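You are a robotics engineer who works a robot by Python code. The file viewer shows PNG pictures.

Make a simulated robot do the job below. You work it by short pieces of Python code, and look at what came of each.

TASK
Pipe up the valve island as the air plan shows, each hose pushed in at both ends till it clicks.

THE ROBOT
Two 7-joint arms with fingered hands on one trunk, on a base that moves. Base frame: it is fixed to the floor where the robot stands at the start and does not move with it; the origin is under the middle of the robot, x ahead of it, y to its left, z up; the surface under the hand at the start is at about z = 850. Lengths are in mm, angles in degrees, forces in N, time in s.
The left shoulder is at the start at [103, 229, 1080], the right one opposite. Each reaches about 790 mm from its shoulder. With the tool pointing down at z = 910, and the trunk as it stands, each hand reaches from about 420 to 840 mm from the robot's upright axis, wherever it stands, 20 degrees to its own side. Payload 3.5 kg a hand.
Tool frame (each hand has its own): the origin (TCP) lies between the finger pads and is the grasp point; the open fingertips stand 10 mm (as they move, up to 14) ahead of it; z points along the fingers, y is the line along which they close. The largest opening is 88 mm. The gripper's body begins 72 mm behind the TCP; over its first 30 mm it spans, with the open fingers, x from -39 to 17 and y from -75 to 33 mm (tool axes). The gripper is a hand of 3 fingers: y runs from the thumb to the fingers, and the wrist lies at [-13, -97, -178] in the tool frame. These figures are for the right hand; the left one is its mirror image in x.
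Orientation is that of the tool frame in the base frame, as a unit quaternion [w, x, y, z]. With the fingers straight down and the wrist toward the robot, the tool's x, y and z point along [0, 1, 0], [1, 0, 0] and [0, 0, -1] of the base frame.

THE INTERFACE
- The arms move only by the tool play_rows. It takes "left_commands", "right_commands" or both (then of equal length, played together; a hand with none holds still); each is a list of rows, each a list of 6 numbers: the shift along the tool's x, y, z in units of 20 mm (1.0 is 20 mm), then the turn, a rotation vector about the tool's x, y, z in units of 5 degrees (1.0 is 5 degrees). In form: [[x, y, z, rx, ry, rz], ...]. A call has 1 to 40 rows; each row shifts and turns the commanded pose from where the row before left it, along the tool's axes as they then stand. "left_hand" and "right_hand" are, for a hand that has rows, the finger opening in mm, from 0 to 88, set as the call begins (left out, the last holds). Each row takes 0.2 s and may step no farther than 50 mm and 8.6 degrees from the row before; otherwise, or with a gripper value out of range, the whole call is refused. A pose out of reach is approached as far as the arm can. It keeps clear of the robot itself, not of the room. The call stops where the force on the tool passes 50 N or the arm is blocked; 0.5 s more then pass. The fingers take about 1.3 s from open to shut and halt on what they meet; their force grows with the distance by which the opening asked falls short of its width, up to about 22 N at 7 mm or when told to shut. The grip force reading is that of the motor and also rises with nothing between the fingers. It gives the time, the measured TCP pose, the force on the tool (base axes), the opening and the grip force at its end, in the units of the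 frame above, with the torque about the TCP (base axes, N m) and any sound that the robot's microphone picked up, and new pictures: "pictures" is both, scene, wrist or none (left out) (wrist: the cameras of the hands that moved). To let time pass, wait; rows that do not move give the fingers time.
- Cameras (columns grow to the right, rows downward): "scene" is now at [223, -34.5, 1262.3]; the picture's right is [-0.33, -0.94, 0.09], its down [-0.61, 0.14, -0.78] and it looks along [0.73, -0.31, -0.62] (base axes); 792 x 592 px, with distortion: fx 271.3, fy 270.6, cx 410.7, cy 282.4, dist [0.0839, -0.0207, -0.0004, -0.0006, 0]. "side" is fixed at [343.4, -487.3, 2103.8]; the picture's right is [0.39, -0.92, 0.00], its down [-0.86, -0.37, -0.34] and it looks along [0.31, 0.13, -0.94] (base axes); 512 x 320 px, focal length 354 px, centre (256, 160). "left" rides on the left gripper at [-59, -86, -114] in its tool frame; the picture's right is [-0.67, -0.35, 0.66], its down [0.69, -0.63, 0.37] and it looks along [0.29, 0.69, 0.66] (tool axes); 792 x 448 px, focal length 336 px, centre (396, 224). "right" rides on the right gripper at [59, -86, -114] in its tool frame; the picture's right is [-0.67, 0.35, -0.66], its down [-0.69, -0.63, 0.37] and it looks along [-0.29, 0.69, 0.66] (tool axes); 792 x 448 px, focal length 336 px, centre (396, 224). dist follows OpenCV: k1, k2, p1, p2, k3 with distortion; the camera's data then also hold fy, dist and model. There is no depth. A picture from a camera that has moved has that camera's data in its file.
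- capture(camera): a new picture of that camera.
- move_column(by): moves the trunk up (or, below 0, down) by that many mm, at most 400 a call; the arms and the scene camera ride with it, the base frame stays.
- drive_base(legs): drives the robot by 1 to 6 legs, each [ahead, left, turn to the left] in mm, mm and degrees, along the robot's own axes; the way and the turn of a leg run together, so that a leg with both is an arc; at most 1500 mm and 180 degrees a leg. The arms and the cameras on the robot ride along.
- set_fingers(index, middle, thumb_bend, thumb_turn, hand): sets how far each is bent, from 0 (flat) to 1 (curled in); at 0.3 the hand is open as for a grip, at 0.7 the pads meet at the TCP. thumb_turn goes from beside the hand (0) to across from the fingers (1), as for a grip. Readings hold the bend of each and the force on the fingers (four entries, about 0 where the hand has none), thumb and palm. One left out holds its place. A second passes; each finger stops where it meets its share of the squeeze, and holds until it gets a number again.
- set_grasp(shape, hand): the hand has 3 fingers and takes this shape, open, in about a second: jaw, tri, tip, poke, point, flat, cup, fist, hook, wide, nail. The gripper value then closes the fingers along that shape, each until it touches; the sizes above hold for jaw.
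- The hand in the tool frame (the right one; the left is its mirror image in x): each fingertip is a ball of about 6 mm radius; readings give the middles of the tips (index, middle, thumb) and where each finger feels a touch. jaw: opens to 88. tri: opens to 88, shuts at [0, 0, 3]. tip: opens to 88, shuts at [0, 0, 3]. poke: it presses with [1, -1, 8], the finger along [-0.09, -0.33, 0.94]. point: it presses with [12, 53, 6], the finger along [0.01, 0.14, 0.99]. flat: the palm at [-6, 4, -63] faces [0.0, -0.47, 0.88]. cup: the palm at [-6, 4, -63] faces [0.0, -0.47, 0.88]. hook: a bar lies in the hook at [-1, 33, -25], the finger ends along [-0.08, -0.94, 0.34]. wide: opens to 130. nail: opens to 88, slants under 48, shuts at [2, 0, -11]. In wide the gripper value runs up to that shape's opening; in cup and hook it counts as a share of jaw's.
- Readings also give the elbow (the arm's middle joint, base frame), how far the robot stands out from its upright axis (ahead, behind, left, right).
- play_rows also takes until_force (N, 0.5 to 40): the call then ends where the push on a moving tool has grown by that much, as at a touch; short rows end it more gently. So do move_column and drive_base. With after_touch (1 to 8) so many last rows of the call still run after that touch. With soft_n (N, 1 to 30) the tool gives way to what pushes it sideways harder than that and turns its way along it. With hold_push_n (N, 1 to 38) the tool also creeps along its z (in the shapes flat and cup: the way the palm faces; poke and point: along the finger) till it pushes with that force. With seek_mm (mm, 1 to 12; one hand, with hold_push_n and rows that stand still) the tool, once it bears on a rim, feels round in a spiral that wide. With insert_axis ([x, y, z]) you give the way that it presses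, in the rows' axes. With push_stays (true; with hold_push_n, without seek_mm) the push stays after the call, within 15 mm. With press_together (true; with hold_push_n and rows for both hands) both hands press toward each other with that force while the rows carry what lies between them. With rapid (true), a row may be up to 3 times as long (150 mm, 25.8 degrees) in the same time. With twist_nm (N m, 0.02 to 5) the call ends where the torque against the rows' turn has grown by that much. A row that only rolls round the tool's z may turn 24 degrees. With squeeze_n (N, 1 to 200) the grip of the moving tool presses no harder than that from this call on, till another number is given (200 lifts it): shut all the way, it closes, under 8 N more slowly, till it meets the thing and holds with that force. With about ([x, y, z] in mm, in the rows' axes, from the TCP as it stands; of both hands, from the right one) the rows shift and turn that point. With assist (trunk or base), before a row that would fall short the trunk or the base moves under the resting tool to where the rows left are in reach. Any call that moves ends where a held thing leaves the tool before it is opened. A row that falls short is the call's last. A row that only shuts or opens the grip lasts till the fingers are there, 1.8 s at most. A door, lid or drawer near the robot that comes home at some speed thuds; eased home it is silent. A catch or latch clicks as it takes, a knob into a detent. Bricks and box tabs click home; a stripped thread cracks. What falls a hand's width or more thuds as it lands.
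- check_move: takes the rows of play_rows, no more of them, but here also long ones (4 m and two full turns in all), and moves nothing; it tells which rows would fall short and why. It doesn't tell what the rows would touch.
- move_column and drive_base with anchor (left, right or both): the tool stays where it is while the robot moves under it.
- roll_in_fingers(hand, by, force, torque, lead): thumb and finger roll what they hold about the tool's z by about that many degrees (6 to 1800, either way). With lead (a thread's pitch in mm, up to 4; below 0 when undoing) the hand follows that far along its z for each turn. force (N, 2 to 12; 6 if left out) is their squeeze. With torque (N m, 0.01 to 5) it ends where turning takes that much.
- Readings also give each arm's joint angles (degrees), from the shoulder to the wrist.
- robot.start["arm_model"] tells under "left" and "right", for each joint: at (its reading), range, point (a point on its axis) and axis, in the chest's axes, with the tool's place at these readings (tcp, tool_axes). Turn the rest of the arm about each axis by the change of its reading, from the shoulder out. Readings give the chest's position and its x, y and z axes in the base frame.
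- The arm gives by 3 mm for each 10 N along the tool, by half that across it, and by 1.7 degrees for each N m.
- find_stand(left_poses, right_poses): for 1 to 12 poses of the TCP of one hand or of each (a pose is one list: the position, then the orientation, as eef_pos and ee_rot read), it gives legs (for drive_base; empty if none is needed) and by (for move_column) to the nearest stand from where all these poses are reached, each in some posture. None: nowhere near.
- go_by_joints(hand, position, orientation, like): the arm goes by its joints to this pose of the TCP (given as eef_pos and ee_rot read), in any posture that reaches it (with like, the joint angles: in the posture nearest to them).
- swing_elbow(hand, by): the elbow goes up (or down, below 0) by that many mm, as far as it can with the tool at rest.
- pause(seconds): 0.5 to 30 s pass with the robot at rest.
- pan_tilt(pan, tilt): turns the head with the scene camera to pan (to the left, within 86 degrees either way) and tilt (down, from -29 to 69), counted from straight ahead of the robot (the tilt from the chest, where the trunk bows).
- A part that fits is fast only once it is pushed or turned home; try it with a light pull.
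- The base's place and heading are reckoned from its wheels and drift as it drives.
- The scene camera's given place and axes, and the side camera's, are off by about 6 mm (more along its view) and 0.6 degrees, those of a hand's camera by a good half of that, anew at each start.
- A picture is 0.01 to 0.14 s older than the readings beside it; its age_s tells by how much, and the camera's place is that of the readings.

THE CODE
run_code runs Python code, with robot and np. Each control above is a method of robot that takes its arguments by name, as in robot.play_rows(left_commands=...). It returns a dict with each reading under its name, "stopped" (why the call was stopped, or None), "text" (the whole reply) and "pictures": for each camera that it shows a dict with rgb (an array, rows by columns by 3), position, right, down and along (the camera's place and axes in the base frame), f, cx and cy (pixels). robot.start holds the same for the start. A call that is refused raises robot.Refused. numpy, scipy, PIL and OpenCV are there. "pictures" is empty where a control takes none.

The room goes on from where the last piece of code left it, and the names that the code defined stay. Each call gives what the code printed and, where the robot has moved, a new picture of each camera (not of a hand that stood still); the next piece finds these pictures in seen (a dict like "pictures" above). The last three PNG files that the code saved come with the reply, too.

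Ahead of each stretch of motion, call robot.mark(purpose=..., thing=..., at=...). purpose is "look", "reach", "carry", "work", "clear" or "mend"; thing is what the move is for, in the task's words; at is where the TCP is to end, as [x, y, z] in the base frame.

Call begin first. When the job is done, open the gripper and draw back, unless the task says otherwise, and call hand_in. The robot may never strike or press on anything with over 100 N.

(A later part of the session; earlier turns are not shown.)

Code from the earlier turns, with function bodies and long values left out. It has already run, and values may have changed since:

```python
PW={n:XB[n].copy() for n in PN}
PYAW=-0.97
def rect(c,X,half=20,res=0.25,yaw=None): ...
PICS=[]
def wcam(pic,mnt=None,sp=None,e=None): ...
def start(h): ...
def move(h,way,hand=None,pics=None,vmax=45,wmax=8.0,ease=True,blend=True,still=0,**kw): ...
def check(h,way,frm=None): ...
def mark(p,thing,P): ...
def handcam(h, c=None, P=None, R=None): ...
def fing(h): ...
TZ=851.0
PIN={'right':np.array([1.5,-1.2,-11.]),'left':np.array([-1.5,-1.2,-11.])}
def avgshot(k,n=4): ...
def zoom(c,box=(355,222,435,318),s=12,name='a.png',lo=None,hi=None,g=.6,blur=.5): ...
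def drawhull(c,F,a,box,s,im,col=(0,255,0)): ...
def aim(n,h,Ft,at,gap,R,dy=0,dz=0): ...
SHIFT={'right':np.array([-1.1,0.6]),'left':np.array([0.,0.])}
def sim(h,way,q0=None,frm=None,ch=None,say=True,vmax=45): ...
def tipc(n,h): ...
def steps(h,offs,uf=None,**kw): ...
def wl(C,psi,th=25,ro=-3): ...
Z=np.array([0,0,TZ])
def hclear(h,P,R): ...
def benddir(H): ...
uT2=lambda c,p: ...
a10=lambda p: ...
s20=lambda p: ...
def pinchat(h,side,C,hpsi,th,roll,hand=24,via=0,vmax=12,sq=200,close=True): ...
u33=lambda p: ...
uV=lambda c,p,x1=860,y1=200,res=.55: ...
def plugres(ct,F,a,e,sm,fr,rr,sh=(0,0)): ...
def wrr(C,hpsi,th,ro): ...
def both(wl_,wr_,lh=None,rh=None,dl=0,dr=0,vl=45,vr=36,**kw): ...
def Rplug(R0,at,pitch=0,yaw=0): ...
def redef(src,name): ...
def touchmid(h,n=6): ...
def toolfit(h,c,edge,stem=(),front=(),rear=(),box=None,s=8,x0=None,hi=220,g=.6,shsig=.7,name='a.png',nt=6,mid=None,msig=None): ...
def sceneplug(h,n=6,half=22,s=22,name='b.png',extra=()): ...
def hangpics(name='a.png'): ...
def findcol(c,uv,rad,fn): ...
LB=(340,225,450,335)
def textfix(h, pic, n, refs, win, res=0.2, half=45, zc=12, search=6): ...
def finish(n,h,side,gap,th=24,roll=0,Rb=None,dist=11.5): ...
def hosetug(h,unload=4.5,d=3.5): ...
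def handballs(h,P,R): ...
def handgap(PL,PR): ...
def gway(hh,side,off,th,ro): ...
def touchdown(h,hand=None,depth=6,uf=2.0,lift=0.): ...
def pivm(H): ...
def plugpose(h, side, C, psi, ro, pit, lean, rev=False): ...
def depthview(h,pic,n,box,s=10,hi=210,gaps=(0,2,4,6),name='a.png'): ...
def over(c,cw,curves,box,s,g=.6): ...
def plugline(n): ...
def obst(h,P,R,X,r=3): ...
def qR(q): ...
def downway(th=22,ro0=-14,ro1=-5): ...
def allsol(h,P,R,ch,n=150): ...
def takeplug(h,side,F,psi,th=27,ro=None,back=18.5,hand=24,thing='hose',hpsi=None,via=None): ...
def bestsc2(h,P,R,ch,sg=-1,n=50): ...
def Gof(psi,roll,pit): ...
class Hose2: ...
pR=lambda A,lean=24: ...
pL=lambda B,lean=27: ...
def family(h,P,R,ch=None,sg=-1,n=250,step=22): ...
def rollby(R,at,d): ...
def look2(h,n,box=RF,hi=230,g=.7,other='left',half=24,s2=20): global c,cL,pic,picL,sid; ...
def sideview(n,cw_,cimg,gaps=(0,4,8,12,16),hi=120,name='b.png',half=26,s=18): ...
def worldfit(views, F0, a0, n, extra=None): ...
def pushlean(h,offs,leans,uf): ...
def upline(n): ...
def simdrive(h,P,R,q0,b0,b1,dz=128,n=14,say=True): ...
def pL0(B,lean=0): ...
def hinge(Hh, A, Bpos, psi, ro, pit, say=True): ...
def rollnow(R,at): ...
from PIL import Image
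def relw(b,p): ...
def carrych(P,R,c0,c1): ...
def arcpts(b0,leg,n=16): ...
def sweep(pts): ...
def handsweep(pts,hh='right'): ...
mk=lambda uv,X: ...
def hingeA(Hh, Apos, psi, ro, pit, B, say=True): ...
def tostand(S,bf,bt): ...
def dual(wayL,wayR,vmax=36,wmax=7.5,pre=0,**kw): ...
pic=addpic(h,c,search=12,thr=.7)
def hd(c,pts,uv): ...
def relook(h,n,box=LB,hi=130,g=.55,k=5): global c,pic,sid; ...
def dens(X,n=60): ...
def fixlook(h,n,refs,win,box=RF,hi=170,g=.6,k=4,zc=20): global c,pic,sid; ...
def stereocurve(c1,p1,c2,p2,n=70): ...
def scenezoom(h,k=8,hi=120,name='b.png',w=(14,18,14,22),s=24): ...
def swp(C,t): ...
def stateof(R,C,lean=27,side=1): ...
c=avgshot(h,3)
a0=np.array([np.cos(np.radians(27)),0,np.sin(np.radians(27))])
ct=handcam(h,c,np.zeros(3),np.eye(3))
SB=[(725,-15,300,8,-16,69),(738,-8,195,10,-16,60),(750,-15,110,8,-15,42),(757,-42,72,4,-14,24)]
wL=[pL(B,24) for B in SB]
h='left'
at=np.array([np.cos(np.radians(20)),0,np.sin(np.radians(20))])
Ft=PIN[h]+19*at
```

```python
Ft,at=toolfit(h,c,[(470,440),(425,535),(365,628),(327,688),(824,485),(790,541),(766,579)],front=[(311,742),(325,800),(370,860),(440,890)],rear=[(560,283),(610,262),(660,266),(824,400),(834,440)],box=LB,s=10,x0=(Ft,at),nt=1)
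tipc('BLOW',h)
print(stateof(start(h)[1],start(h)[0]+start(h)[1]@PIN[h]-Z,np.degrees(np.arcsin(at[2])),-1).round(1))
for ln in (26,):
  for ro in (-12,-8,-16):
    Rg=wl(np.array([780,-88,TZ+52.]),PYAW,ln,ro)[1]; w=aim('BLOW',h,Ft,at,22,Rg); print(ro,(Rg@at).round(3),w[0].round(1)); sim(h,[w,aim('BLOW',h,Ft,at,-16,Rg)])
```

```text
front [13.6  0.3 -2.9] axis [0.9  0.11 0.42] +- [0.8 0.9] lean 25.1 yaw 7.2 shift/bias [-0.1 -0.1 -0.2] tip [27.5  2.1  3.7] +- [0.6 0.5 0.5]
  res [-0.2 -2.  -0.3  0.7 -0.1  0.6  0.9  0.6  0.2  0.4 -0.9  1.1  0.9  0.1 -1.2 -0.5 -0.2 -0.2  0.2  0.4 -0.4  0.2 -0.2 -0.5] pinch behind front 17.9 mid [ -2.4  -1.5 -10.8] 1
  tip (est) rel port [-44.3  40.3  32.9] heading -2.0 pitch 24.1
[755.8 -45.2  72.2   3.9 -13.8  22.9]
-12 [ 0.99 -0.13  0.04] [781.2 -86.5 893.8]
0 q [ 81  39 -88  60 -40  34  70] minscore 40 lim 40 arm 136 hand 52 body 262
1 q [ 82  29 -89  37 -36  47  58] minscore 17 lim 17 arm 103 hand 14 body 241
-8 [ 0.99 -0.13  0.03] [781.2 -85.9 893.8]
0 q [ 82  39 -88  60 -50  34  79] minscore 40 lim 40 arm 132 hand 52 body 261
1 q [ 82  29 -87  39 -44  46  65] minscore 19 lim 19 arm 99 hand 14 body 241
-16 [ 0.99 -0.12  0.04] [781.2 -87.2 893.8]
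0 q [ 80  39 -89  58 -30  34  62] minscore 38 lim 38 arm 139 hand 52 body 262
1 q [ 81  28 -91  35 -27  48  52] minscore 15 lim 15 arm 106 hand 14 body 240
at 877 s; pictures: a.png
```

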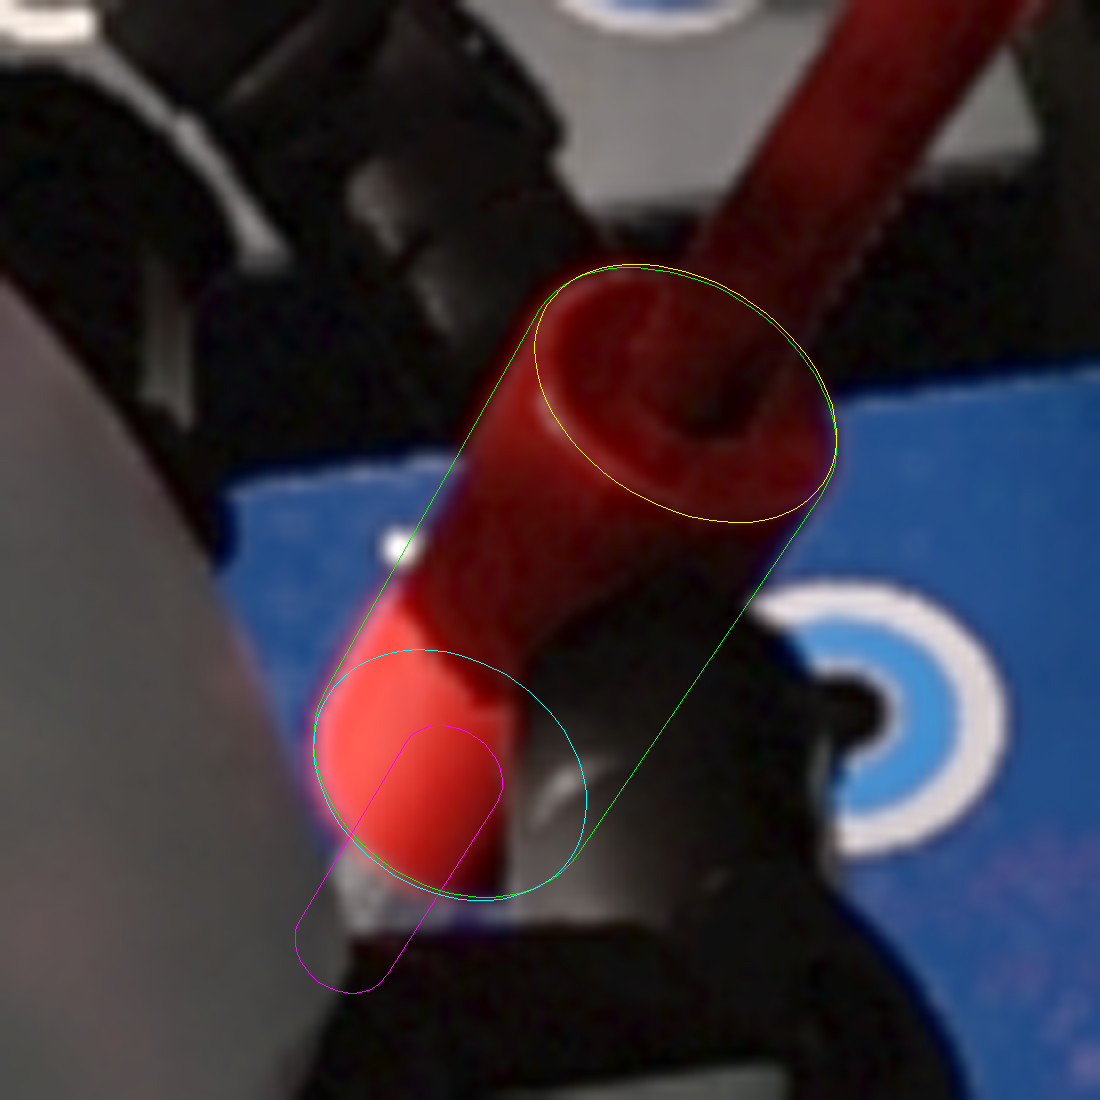

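```python
Rg=wl(np.array([780,-88,TZ+52.]),PYAW+4,24,-10)[1]; w=aim('BLOW',h,Ft,at,22,Rg)
Rg2=wl(np.array([780,-88,TZ+52.]),PYAW+4,28,-10)[1]
print(check(h,[w,aim('BLOW',h,Ft,at,-26,Rg2)]))
mid=pL((762,-70,58,3,-12,10),24)
r=move(h,[mid,w],vmax=18,wmax=5,still=1); fing(h)
refs=[i for i,p in enumerate(PICS) if 'BLOW' in p['obs'] and p.get('cam',p.get('k'))!='scene']
print(PICS[-1].keys())
```

```text
('every row is in reach', 5)
left t=879.5 P=[780.6 -86.8 893.3] F=[ 0.7 -0.5  0. ] M=[-0.03 -0.02  0.01] w=7.8 g=10.2 q=[ 87  40 -99  63 -30  27  74] el=[ 493.  169. 1168.] err=[-0.3  1.1 -1.4] 0.2deg
   left_touch : [[-2.8, 5.3, -11.0], None, [-2.1, -9.7, -12.5]]
   left joints allow a turn about the tool's z of : [40.0, -180.0]
  tips [[-2.6, 8.2, -11.1], [7.8, -2.0, -48.6], [-2.3, -13.4, -12.8]] ff [8.4, 0.1, 0.0, 0.0, 8.5, 0.1] touch [[-2.8, 5.3, -11.0], None, [-2.1, -9.7, -12.5]]
dict_keys(['k', 'c', 's', 'e', 'st', 'obs'])
at 880 s; pictures: scene, left, side
```

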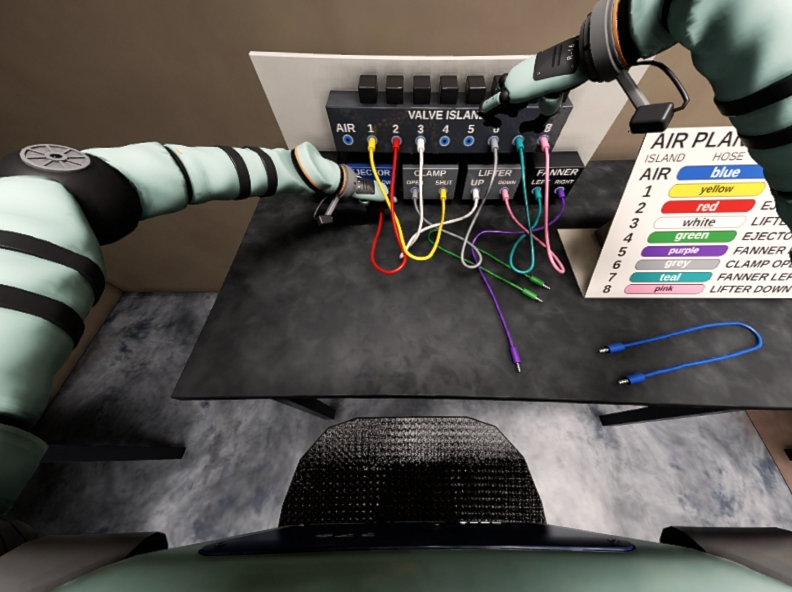

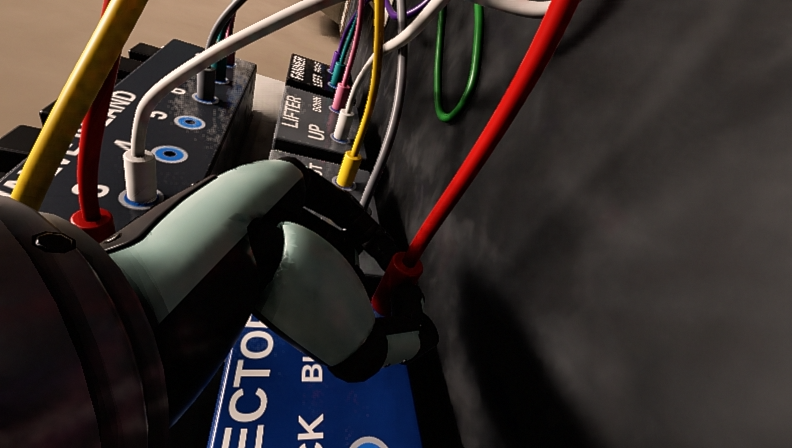

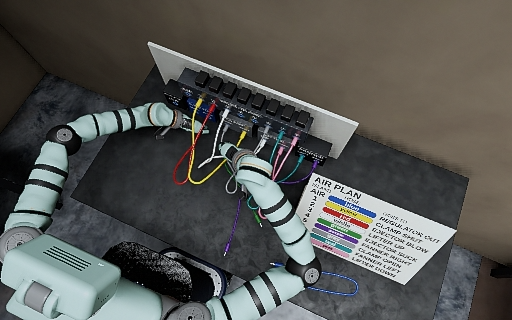

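```python
cand=[]
for i,p in enumerate(PICS):
    if 'BLOW' in p['obs'] and p['k']!='scene':
        cw=wcam(p); d=PW['BLOW']-cw['position']; cand.append((np.linalg.norm(d)/max(.2,d[0]/np.linalg.norm(d))**.5,i,p['k'],round(np.linalg.norm(d))))
cand.sort(); print(cand[:10])
fixlook(h,'BLOW',None,None,LB,hi=110)
ims=[rect(wcam(pic),PW['BLOW']+[0,25,20],45,.2)]+[rect(wcam(PICS[i]),PW['BLOW']+[0,25,20],45,.2) for _,i,_,_ in cand[:5]]
Image.fromarray(np.vstack([np.hstack(ims[:3]),np.hstack(ims[3:6])])).save('b.png')
Image.fromarray(zoom(c,LB,10,None,hi=70,g=.55)).save('c.png')
```

```text
[(np.float64(261.6169401929126), 80, 'left', 253), (np.float64(353.67534488677734), 217, 'right', 247), (np.float64(355.23834713177536), 208, 'left', 253), (np.float64(355.4278988648691), 216, 'right', 245), (np.float64(356.09765143923596), 206, 'left', 261), (np.float64(357.11812325018843), 212, 'left', 244), (np.float64(358.59206386495396), 241, 'right', 248), (np.float64(360.057159533426), 211, 'left', 242), (np.float64(361.4913003380419), 240, 'right', 246), (np.float64(361.91046888420874), 204, 'left', 278)]
{'4': [0.1, 0.0], '5': [-0.1, -0.0]}
cam [780.6 -87.7 893.7] read [780.6 -86.8 893.3] used [780.6 -87.6 893.9]
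  tip (est) rel port [-22.3   0.3  -0.8] heading -2.7 pitch -0.0
at 880 s; pictures: a.png, b.png, c.png
```

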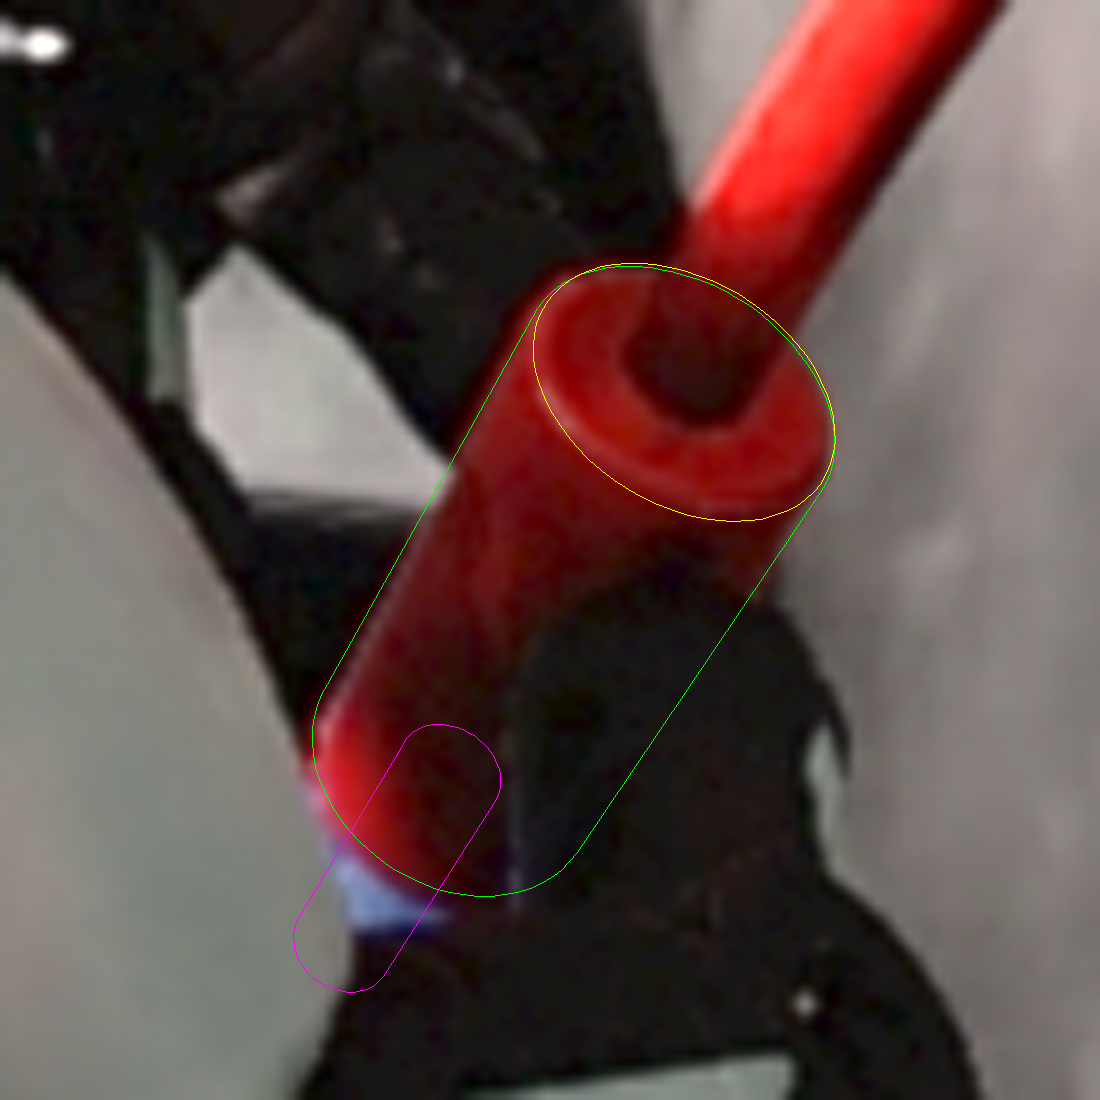

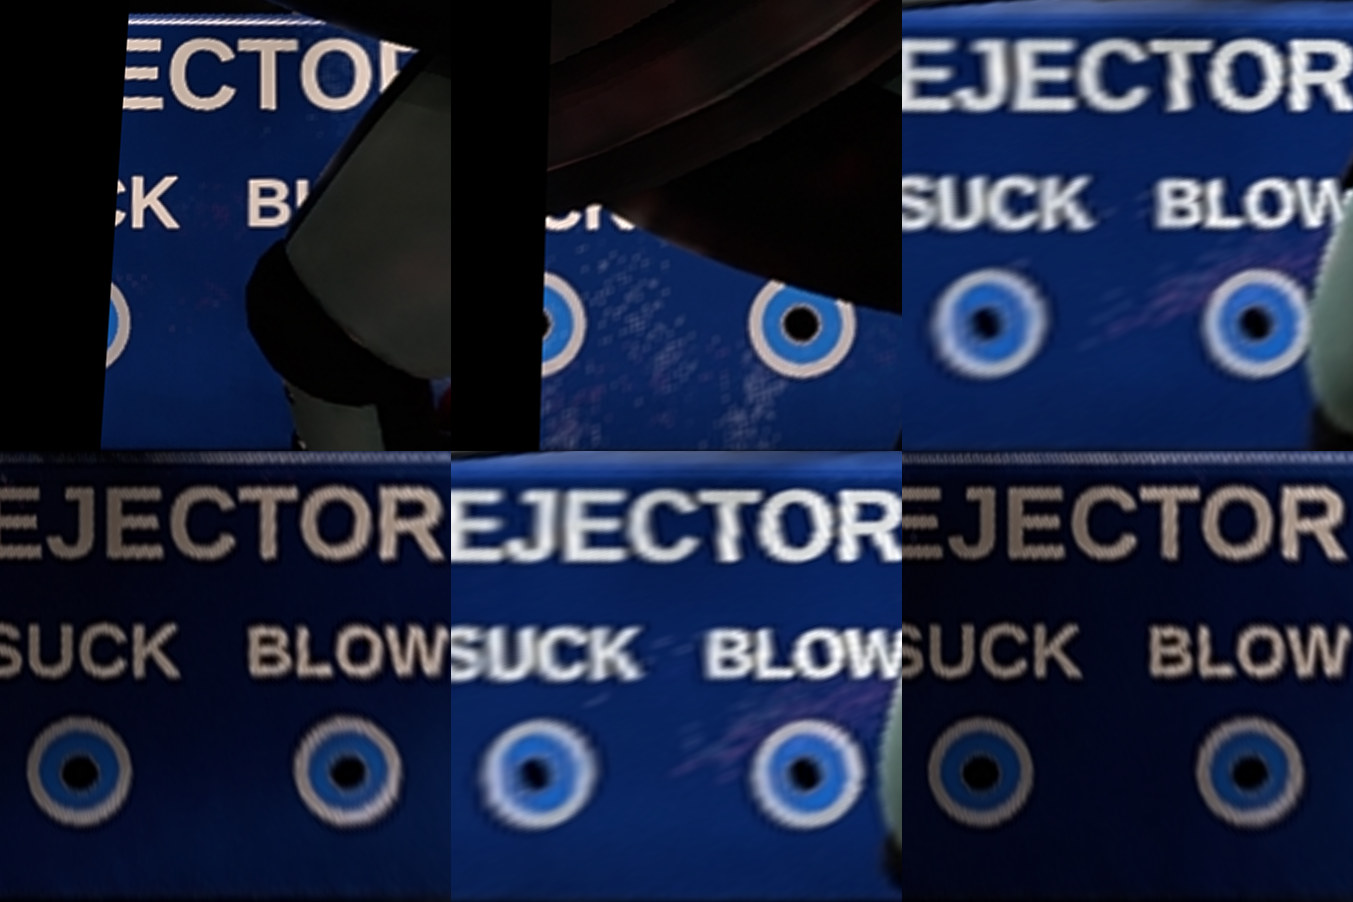

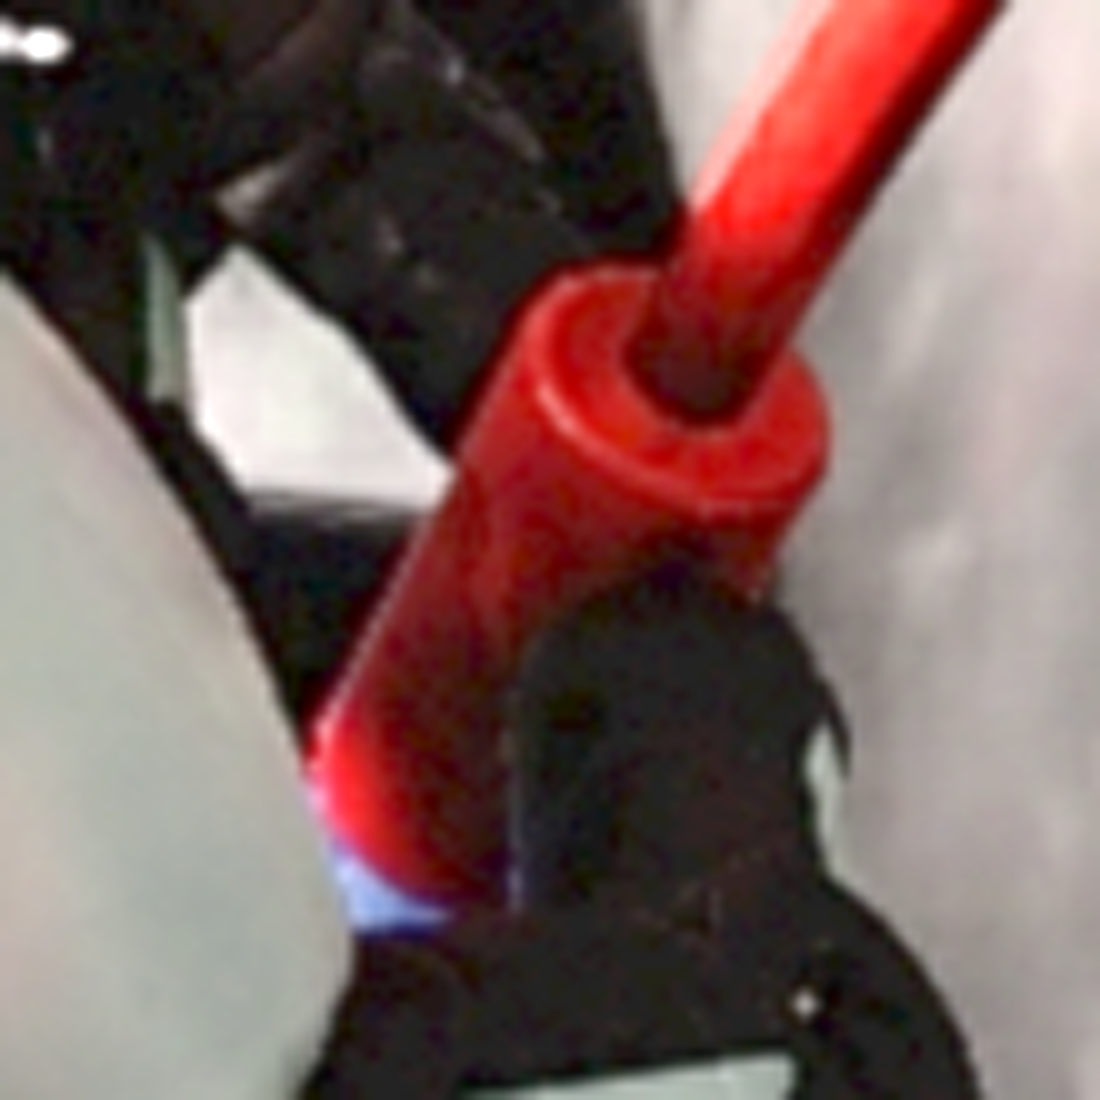

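```python
refsB=[208,206,212,211]; winB=(-44,8,16,58)
fixlook(h,'BLOW',refsB,winB,LB,hi=110,zc=30)
Ft,at=toolfit(h,c,[(480,418),(445,495),(385,605),(335,700),(812,492),(780,550),(764,585)],front=[(316,770),(332,830),(380,880),(445,907)],rear=[(548,283),(600,262),(650,266),(815,380),(830,430)],box=LB,s=10,x0=(Ft,at),nt=1,hi=110)
tipc('BLOW',h)
scenezoom(h)
```

```text
[[-0.2, -0.6, 0.97], [-0.2, -0.6, 0.97], [-0.2, -0.6, 0.94], [-0.2, -0.6, 0.95]]
{'4': [0.1, 0.0], '5': [-0.1, 0.0], 'BLOW': [0.0, 0.0]}
cam [780.6 -87.7 893.8] read [780.4 -86.7 893.3] used [780.6 -87.5 893.7]
  tip (est) rel port [-22.4   0.4  -0.9] heading -2.8 pitch -0.0
front [13.3 -1.1 -3.6] axis [0.9  0.07 0.43] +- [0.8 1. ] lean 25.7 yaw 4.8 shift/bias [-0.2 -0.1 -0.2] tip [27.3  0.   3.2] +- [0.6 0.5 0.5]
  res [-0.5 -1.3 -0.2  0.3 -0.4  0.3  1.4  0.3  0.7  0.1 -1.   1.3  0.8 -0.2 -0.9 -0.6 -0.3 -0.2  0.3  0.5 -0.6  0.   0.1 -0.4] pinch behind front 17.8 mid [ -2.4  -2.2 -11.8] 1
  tip (est) rel port [-23.    2.4  -1. ] heading -0.6 pitch -0.9
at 880 s; pictures: a.png, b.png
```

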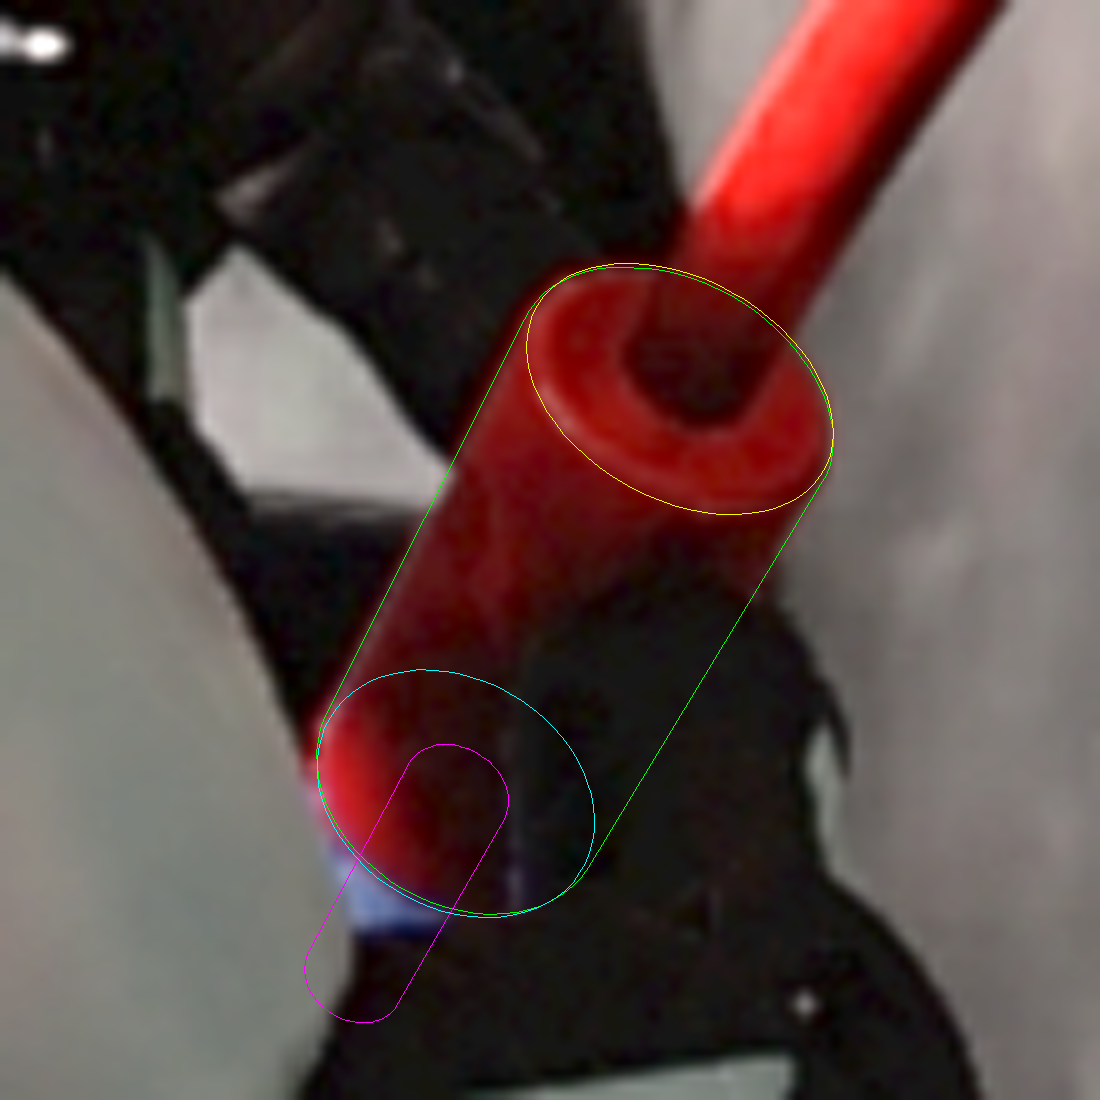

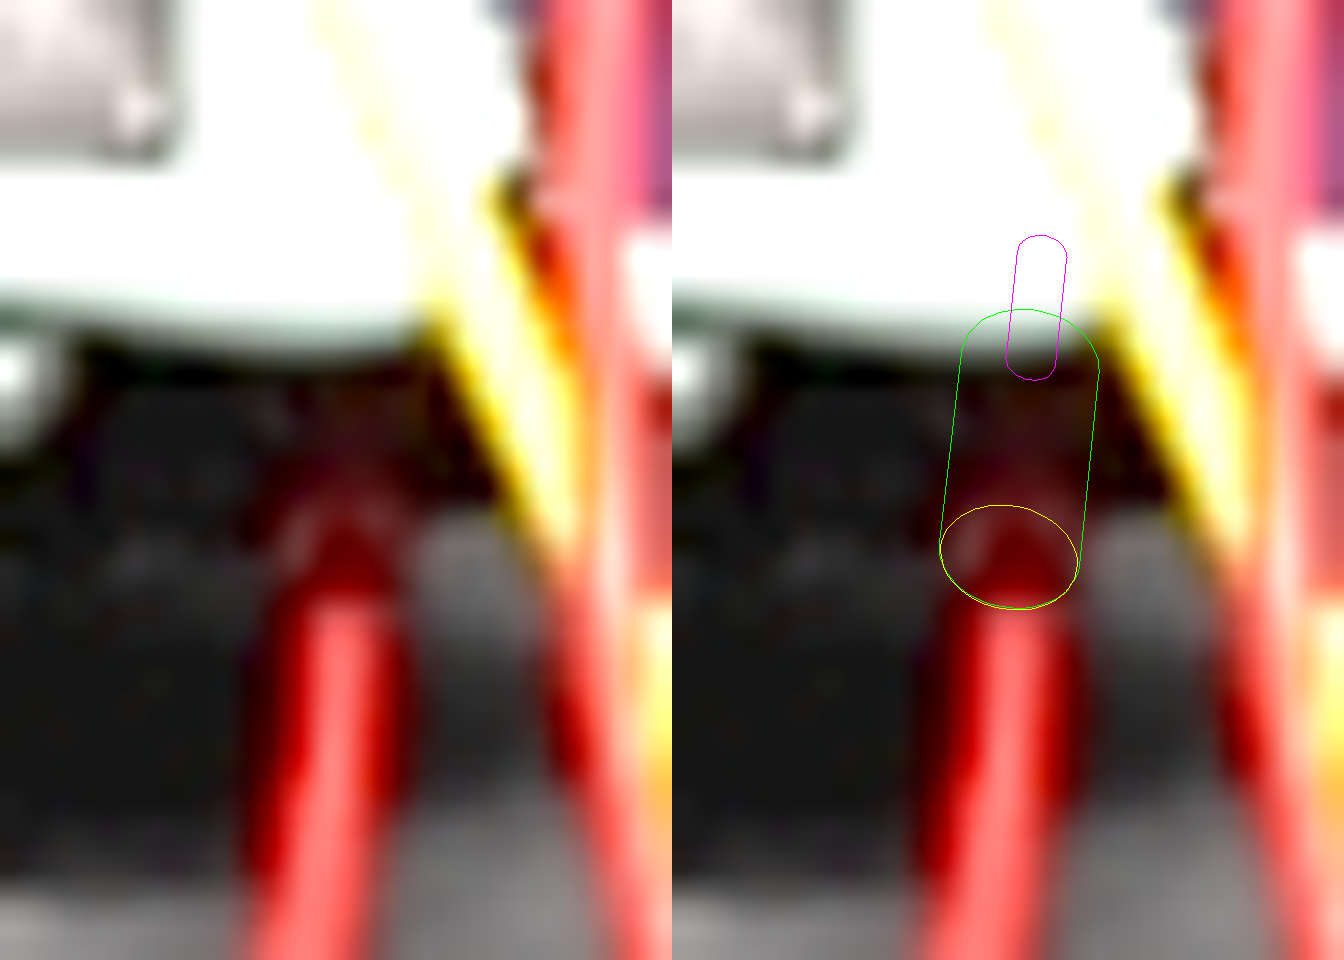

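```python
P,R=start(h); w=aim('BLOW',h,Ft,at,7,R,dy=.3,dz=0)
mark('work','red hose into EJECTOR BLOW',aim('BLOW',h,Ft,at,-15.5,R)[0])
r=move(h,[w],vmax=9,still=1); fing(h)
fixlook(h,'BLOW',refsB,(-40,4,16,58),LB,hi=110,zc=30)
Image.fromarray(c['rgb']).save('b.png')
```

```text
left t=880.5 P=[795.4 -90.4 894.3] F=[0.2 0.9 0.1] M=[-0.02  0.01  0.  ] w=8.4 g=10.0 q=[ 86  36 -98  56 -30  31  72] el=[ 492.  158. 1159.] err=[-1.1 -0.5 -0.4] 0.0deg
   left_touch : [[-3.3, 4.6, -10.5], None, [-1.8, -9.4, -12.0]]
   left joints allow a turn about the tool's z of : [30.0, -180.0]
  tips [[-2.6, 8.2, -11.1], [7.8, -2.0, -48.6], [-2.3, -13.4, -12.8]] ff [8.4, 0.1, 0.0, 0.0, 8.5, 0.1] touch [[-3.3, 4.6, -10.5], None, [-1.8, -9.4, -12.0]]
[[-0.2, 0.2, 0.96], [0.0, 0.2, 0.96], [-0.2, 0.2, 0.93], [-0.2, 0.2, 0.95]]
{'4': [0.2, 0.0], '5': [-0.1, -0.0], 'BLOW': [-0.1, 0.0]}
cam [796.1 -89.3 895. ] read [795.2 -90.3 894.3] used [796.  -89.7 894.8]
  tip (est) rel port [-7.4  0.5  0.1] heading -0.6 pitch -0.9
at 881 s; pictures: scene, left, side, a.png, b.png
```

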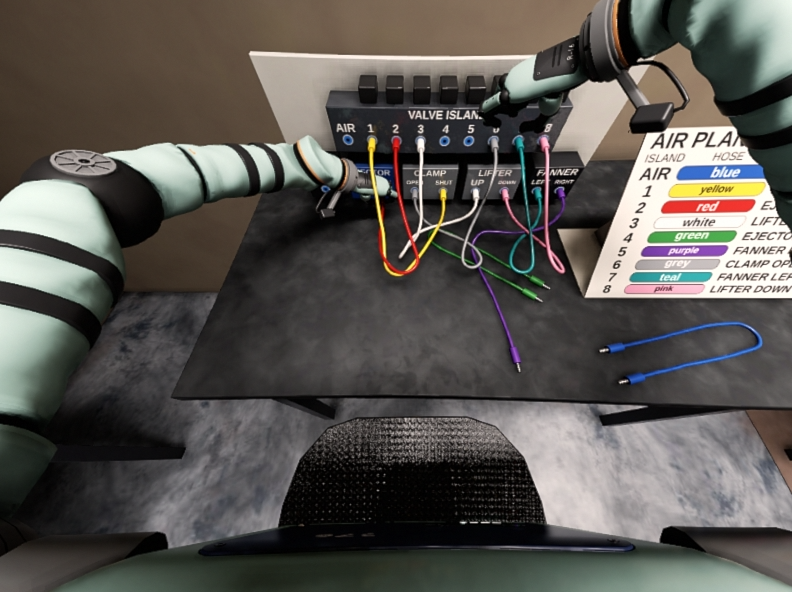

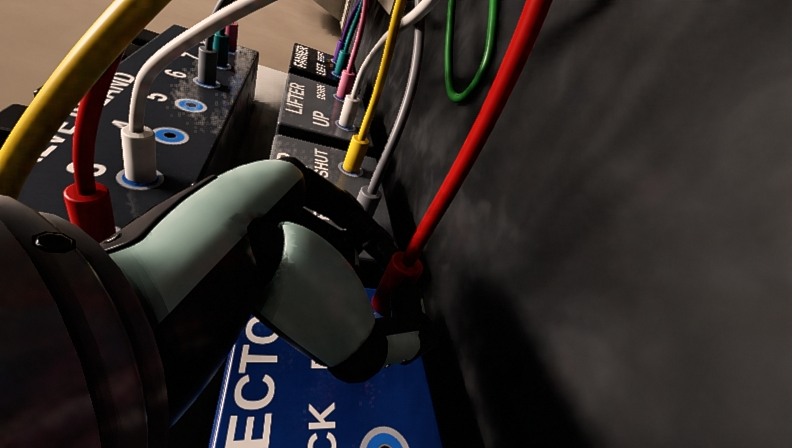

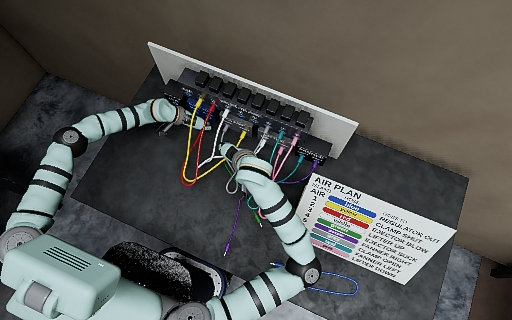

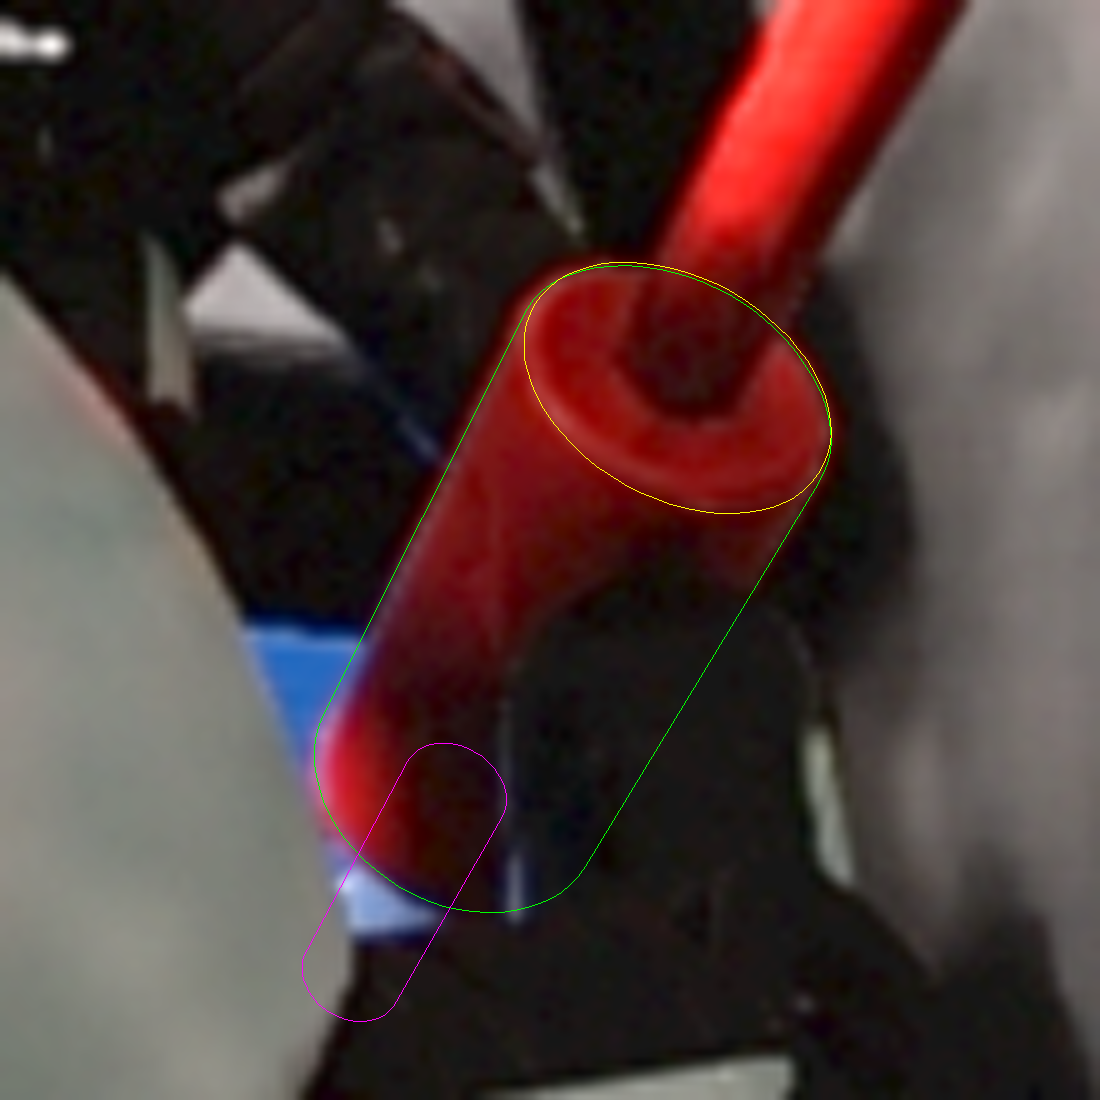

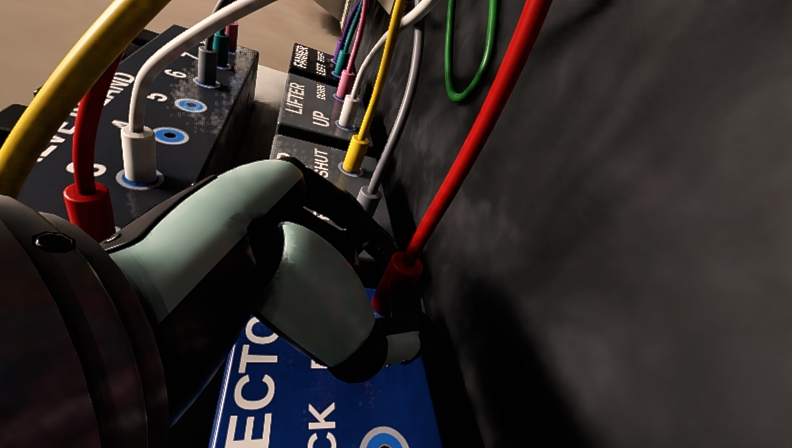

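```python
P,R=start(h); Pe=P+[24,0,0]
print('clear at depth',[obst(h,Pe,R,plugline(n),7) for n in ('1','2','OPEN')],hclear(h,Pe,R))
r=steps(h,[(3,-.8,0),(5.5,-.9,0),(8,-.9,0),(10.5,-.9,0),(13,-.9,0),(13,-.9,0)],uf=4)
fixlook(h,'BLOW',refsB,(-40,2,16,58),LB,hi=110,zc=30)
```

```text
clear at depth [np.float64(23.0), np.float64(46.0), np.float64(42.0)] [95. 79. 15. 22. 14. 13. 14. 35.]
left t=882.4 P=[806.9 -92.3 895.6] F=[-2.6  1.   0.2] M=[ 0.01 -0.02  0.04] w=8.4 g=20.5 q=[ 86  33 -97  50 -31  36  69] el=[ 494.  143. 1156.] err=[-2.1 -1.5  0.8] 0.0deg
   left_touch : [[-4.1, 5.7, -11.3], None, [-2.3, -7.8, -11.3]]
   left joints allow a turn about the tool's z of : [20.0, -170.0]
  tips [[-3.9, 8.2, -11.1], [7.8, -2.0, -48.6], [-2.7, -12.1, -11.8]] ff [11.9, 0.0, 0.1, 0.1, 12.7, 0.1] touch [[-4.1, 5.7, -11.3], None, [-2.3, -7.8, -11.3]]
[[-1.0, 0.2, 0.96], [-0.8, 0.2, 0.96], [-1.2, 0.2, 0.94], [-1.2, 0.4, 0.95]]
{'4': [0.5, -0.1], '5': [-0.3, -0.0], 'SUCK': [0.4, 0.1], 'BLOW': [-0.8, 0.1]}
cam [807.6 -90.8 895.4] read [807.  -92.5 895.6] used [807.8 -91.1 895.3]
  tip (est) rel port [ 4.4 -0.7  0.6] heading -0.6 pitch -1.0
at 882 s; pictures: scene, left, side, a.png
```

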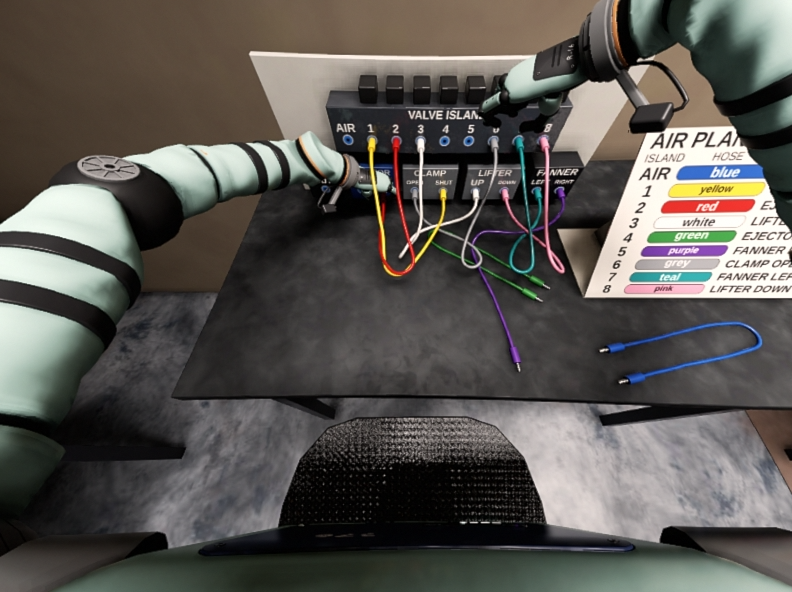

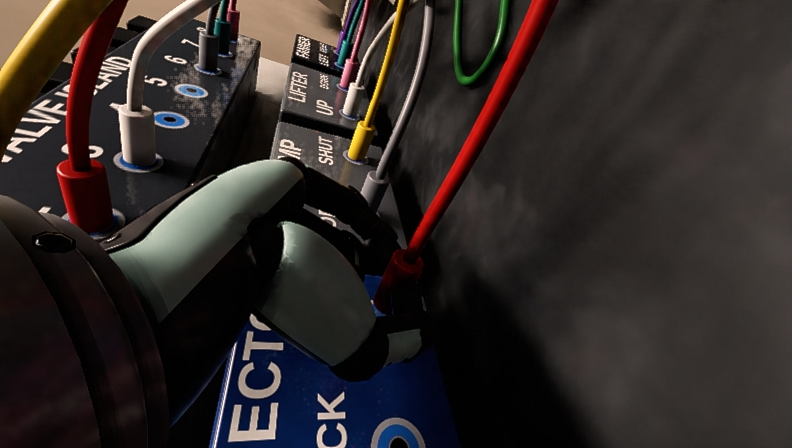

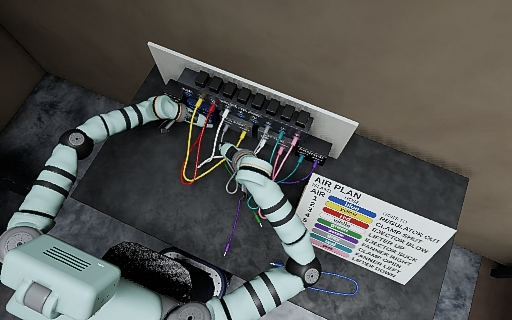

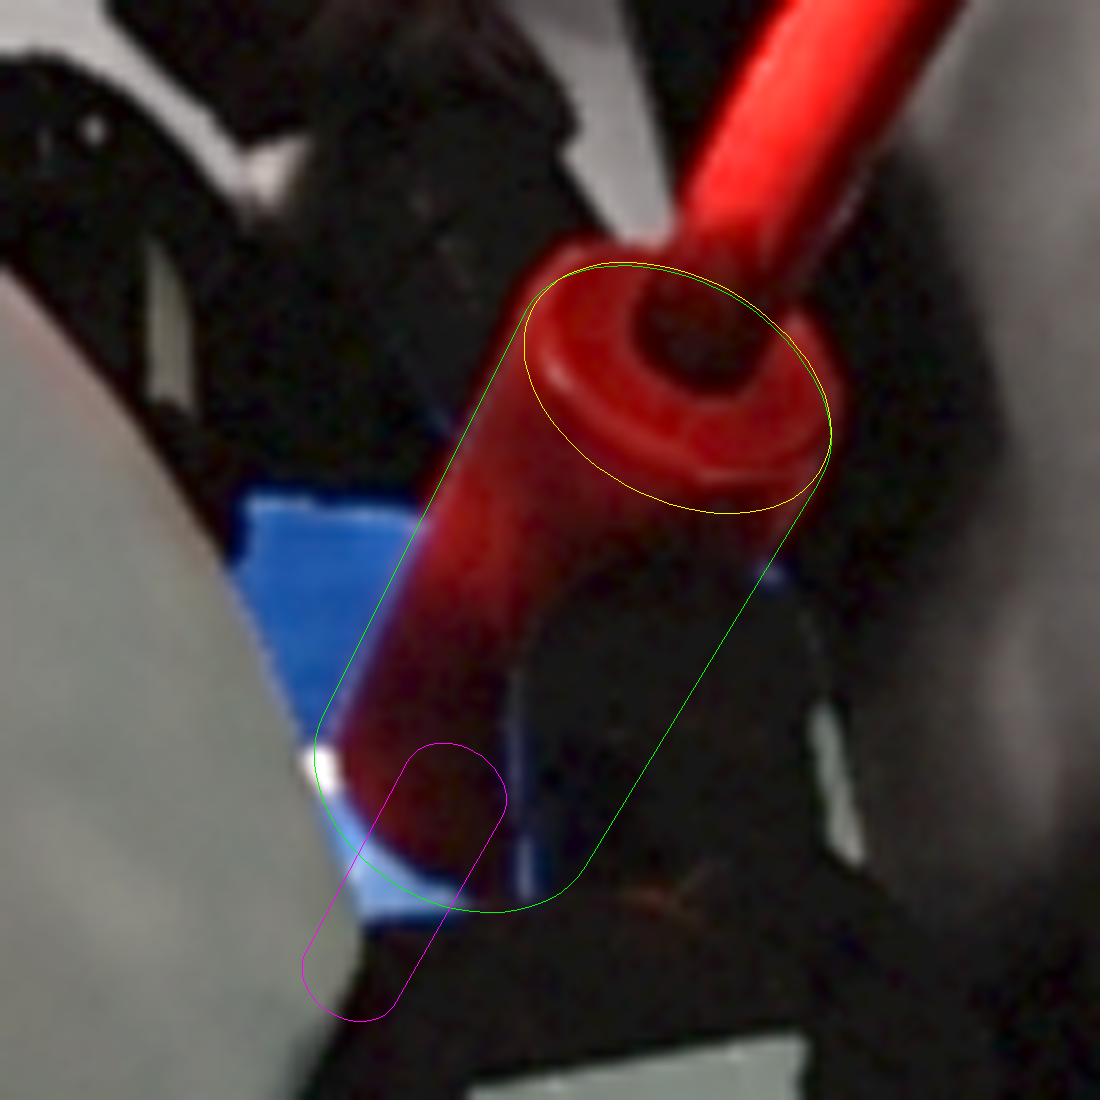

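```python
Ft,at=toolfit(h,c,[(470,408),(425,520),(385,620),(345,715),(825,465),(795,520),(770,565)],front=[(335,765),(352,815),(400,862),(455,890)],rear=[(560,253),(600,240),(660,247),(822,335),(843,400)],box=LB,s=10,x0=(Ft,at),nt=1,hi=110)
tipc('BLOW',h)
depthview(h,pic,'BLOW',LB,hi=110,gaps=(8,11,14,17),name='b.png')
```

```text
front [12.4 -1.  -2.9] axis [0.89 0.03 0.45] +- [0.8 1.1] lean 26.6 yaw 1.9 shift/bias [-0.3 -0.2  0.4] tip [26.3 -0.6  4.1] +- [0.6 0.5 0.5]
  res [ 1.1  0.2 -0.6 -0.9  0.5  0.3 -0.   1.   0.7 -0.4 -0.8  0.8  0.1 -1.6  0.6  0.7 -0.4 -0.3  0.4  0.9 -0.6  0.   0.1  0.7] pinch behind front 17.7 mid [ -3.2  -1.  -11.3] 1
  tip (est) rel port [ 3.8 -0.3 -0.7] heading 1.9 pitch -2.2
at 882 s; pictures: a.png, b.png
```

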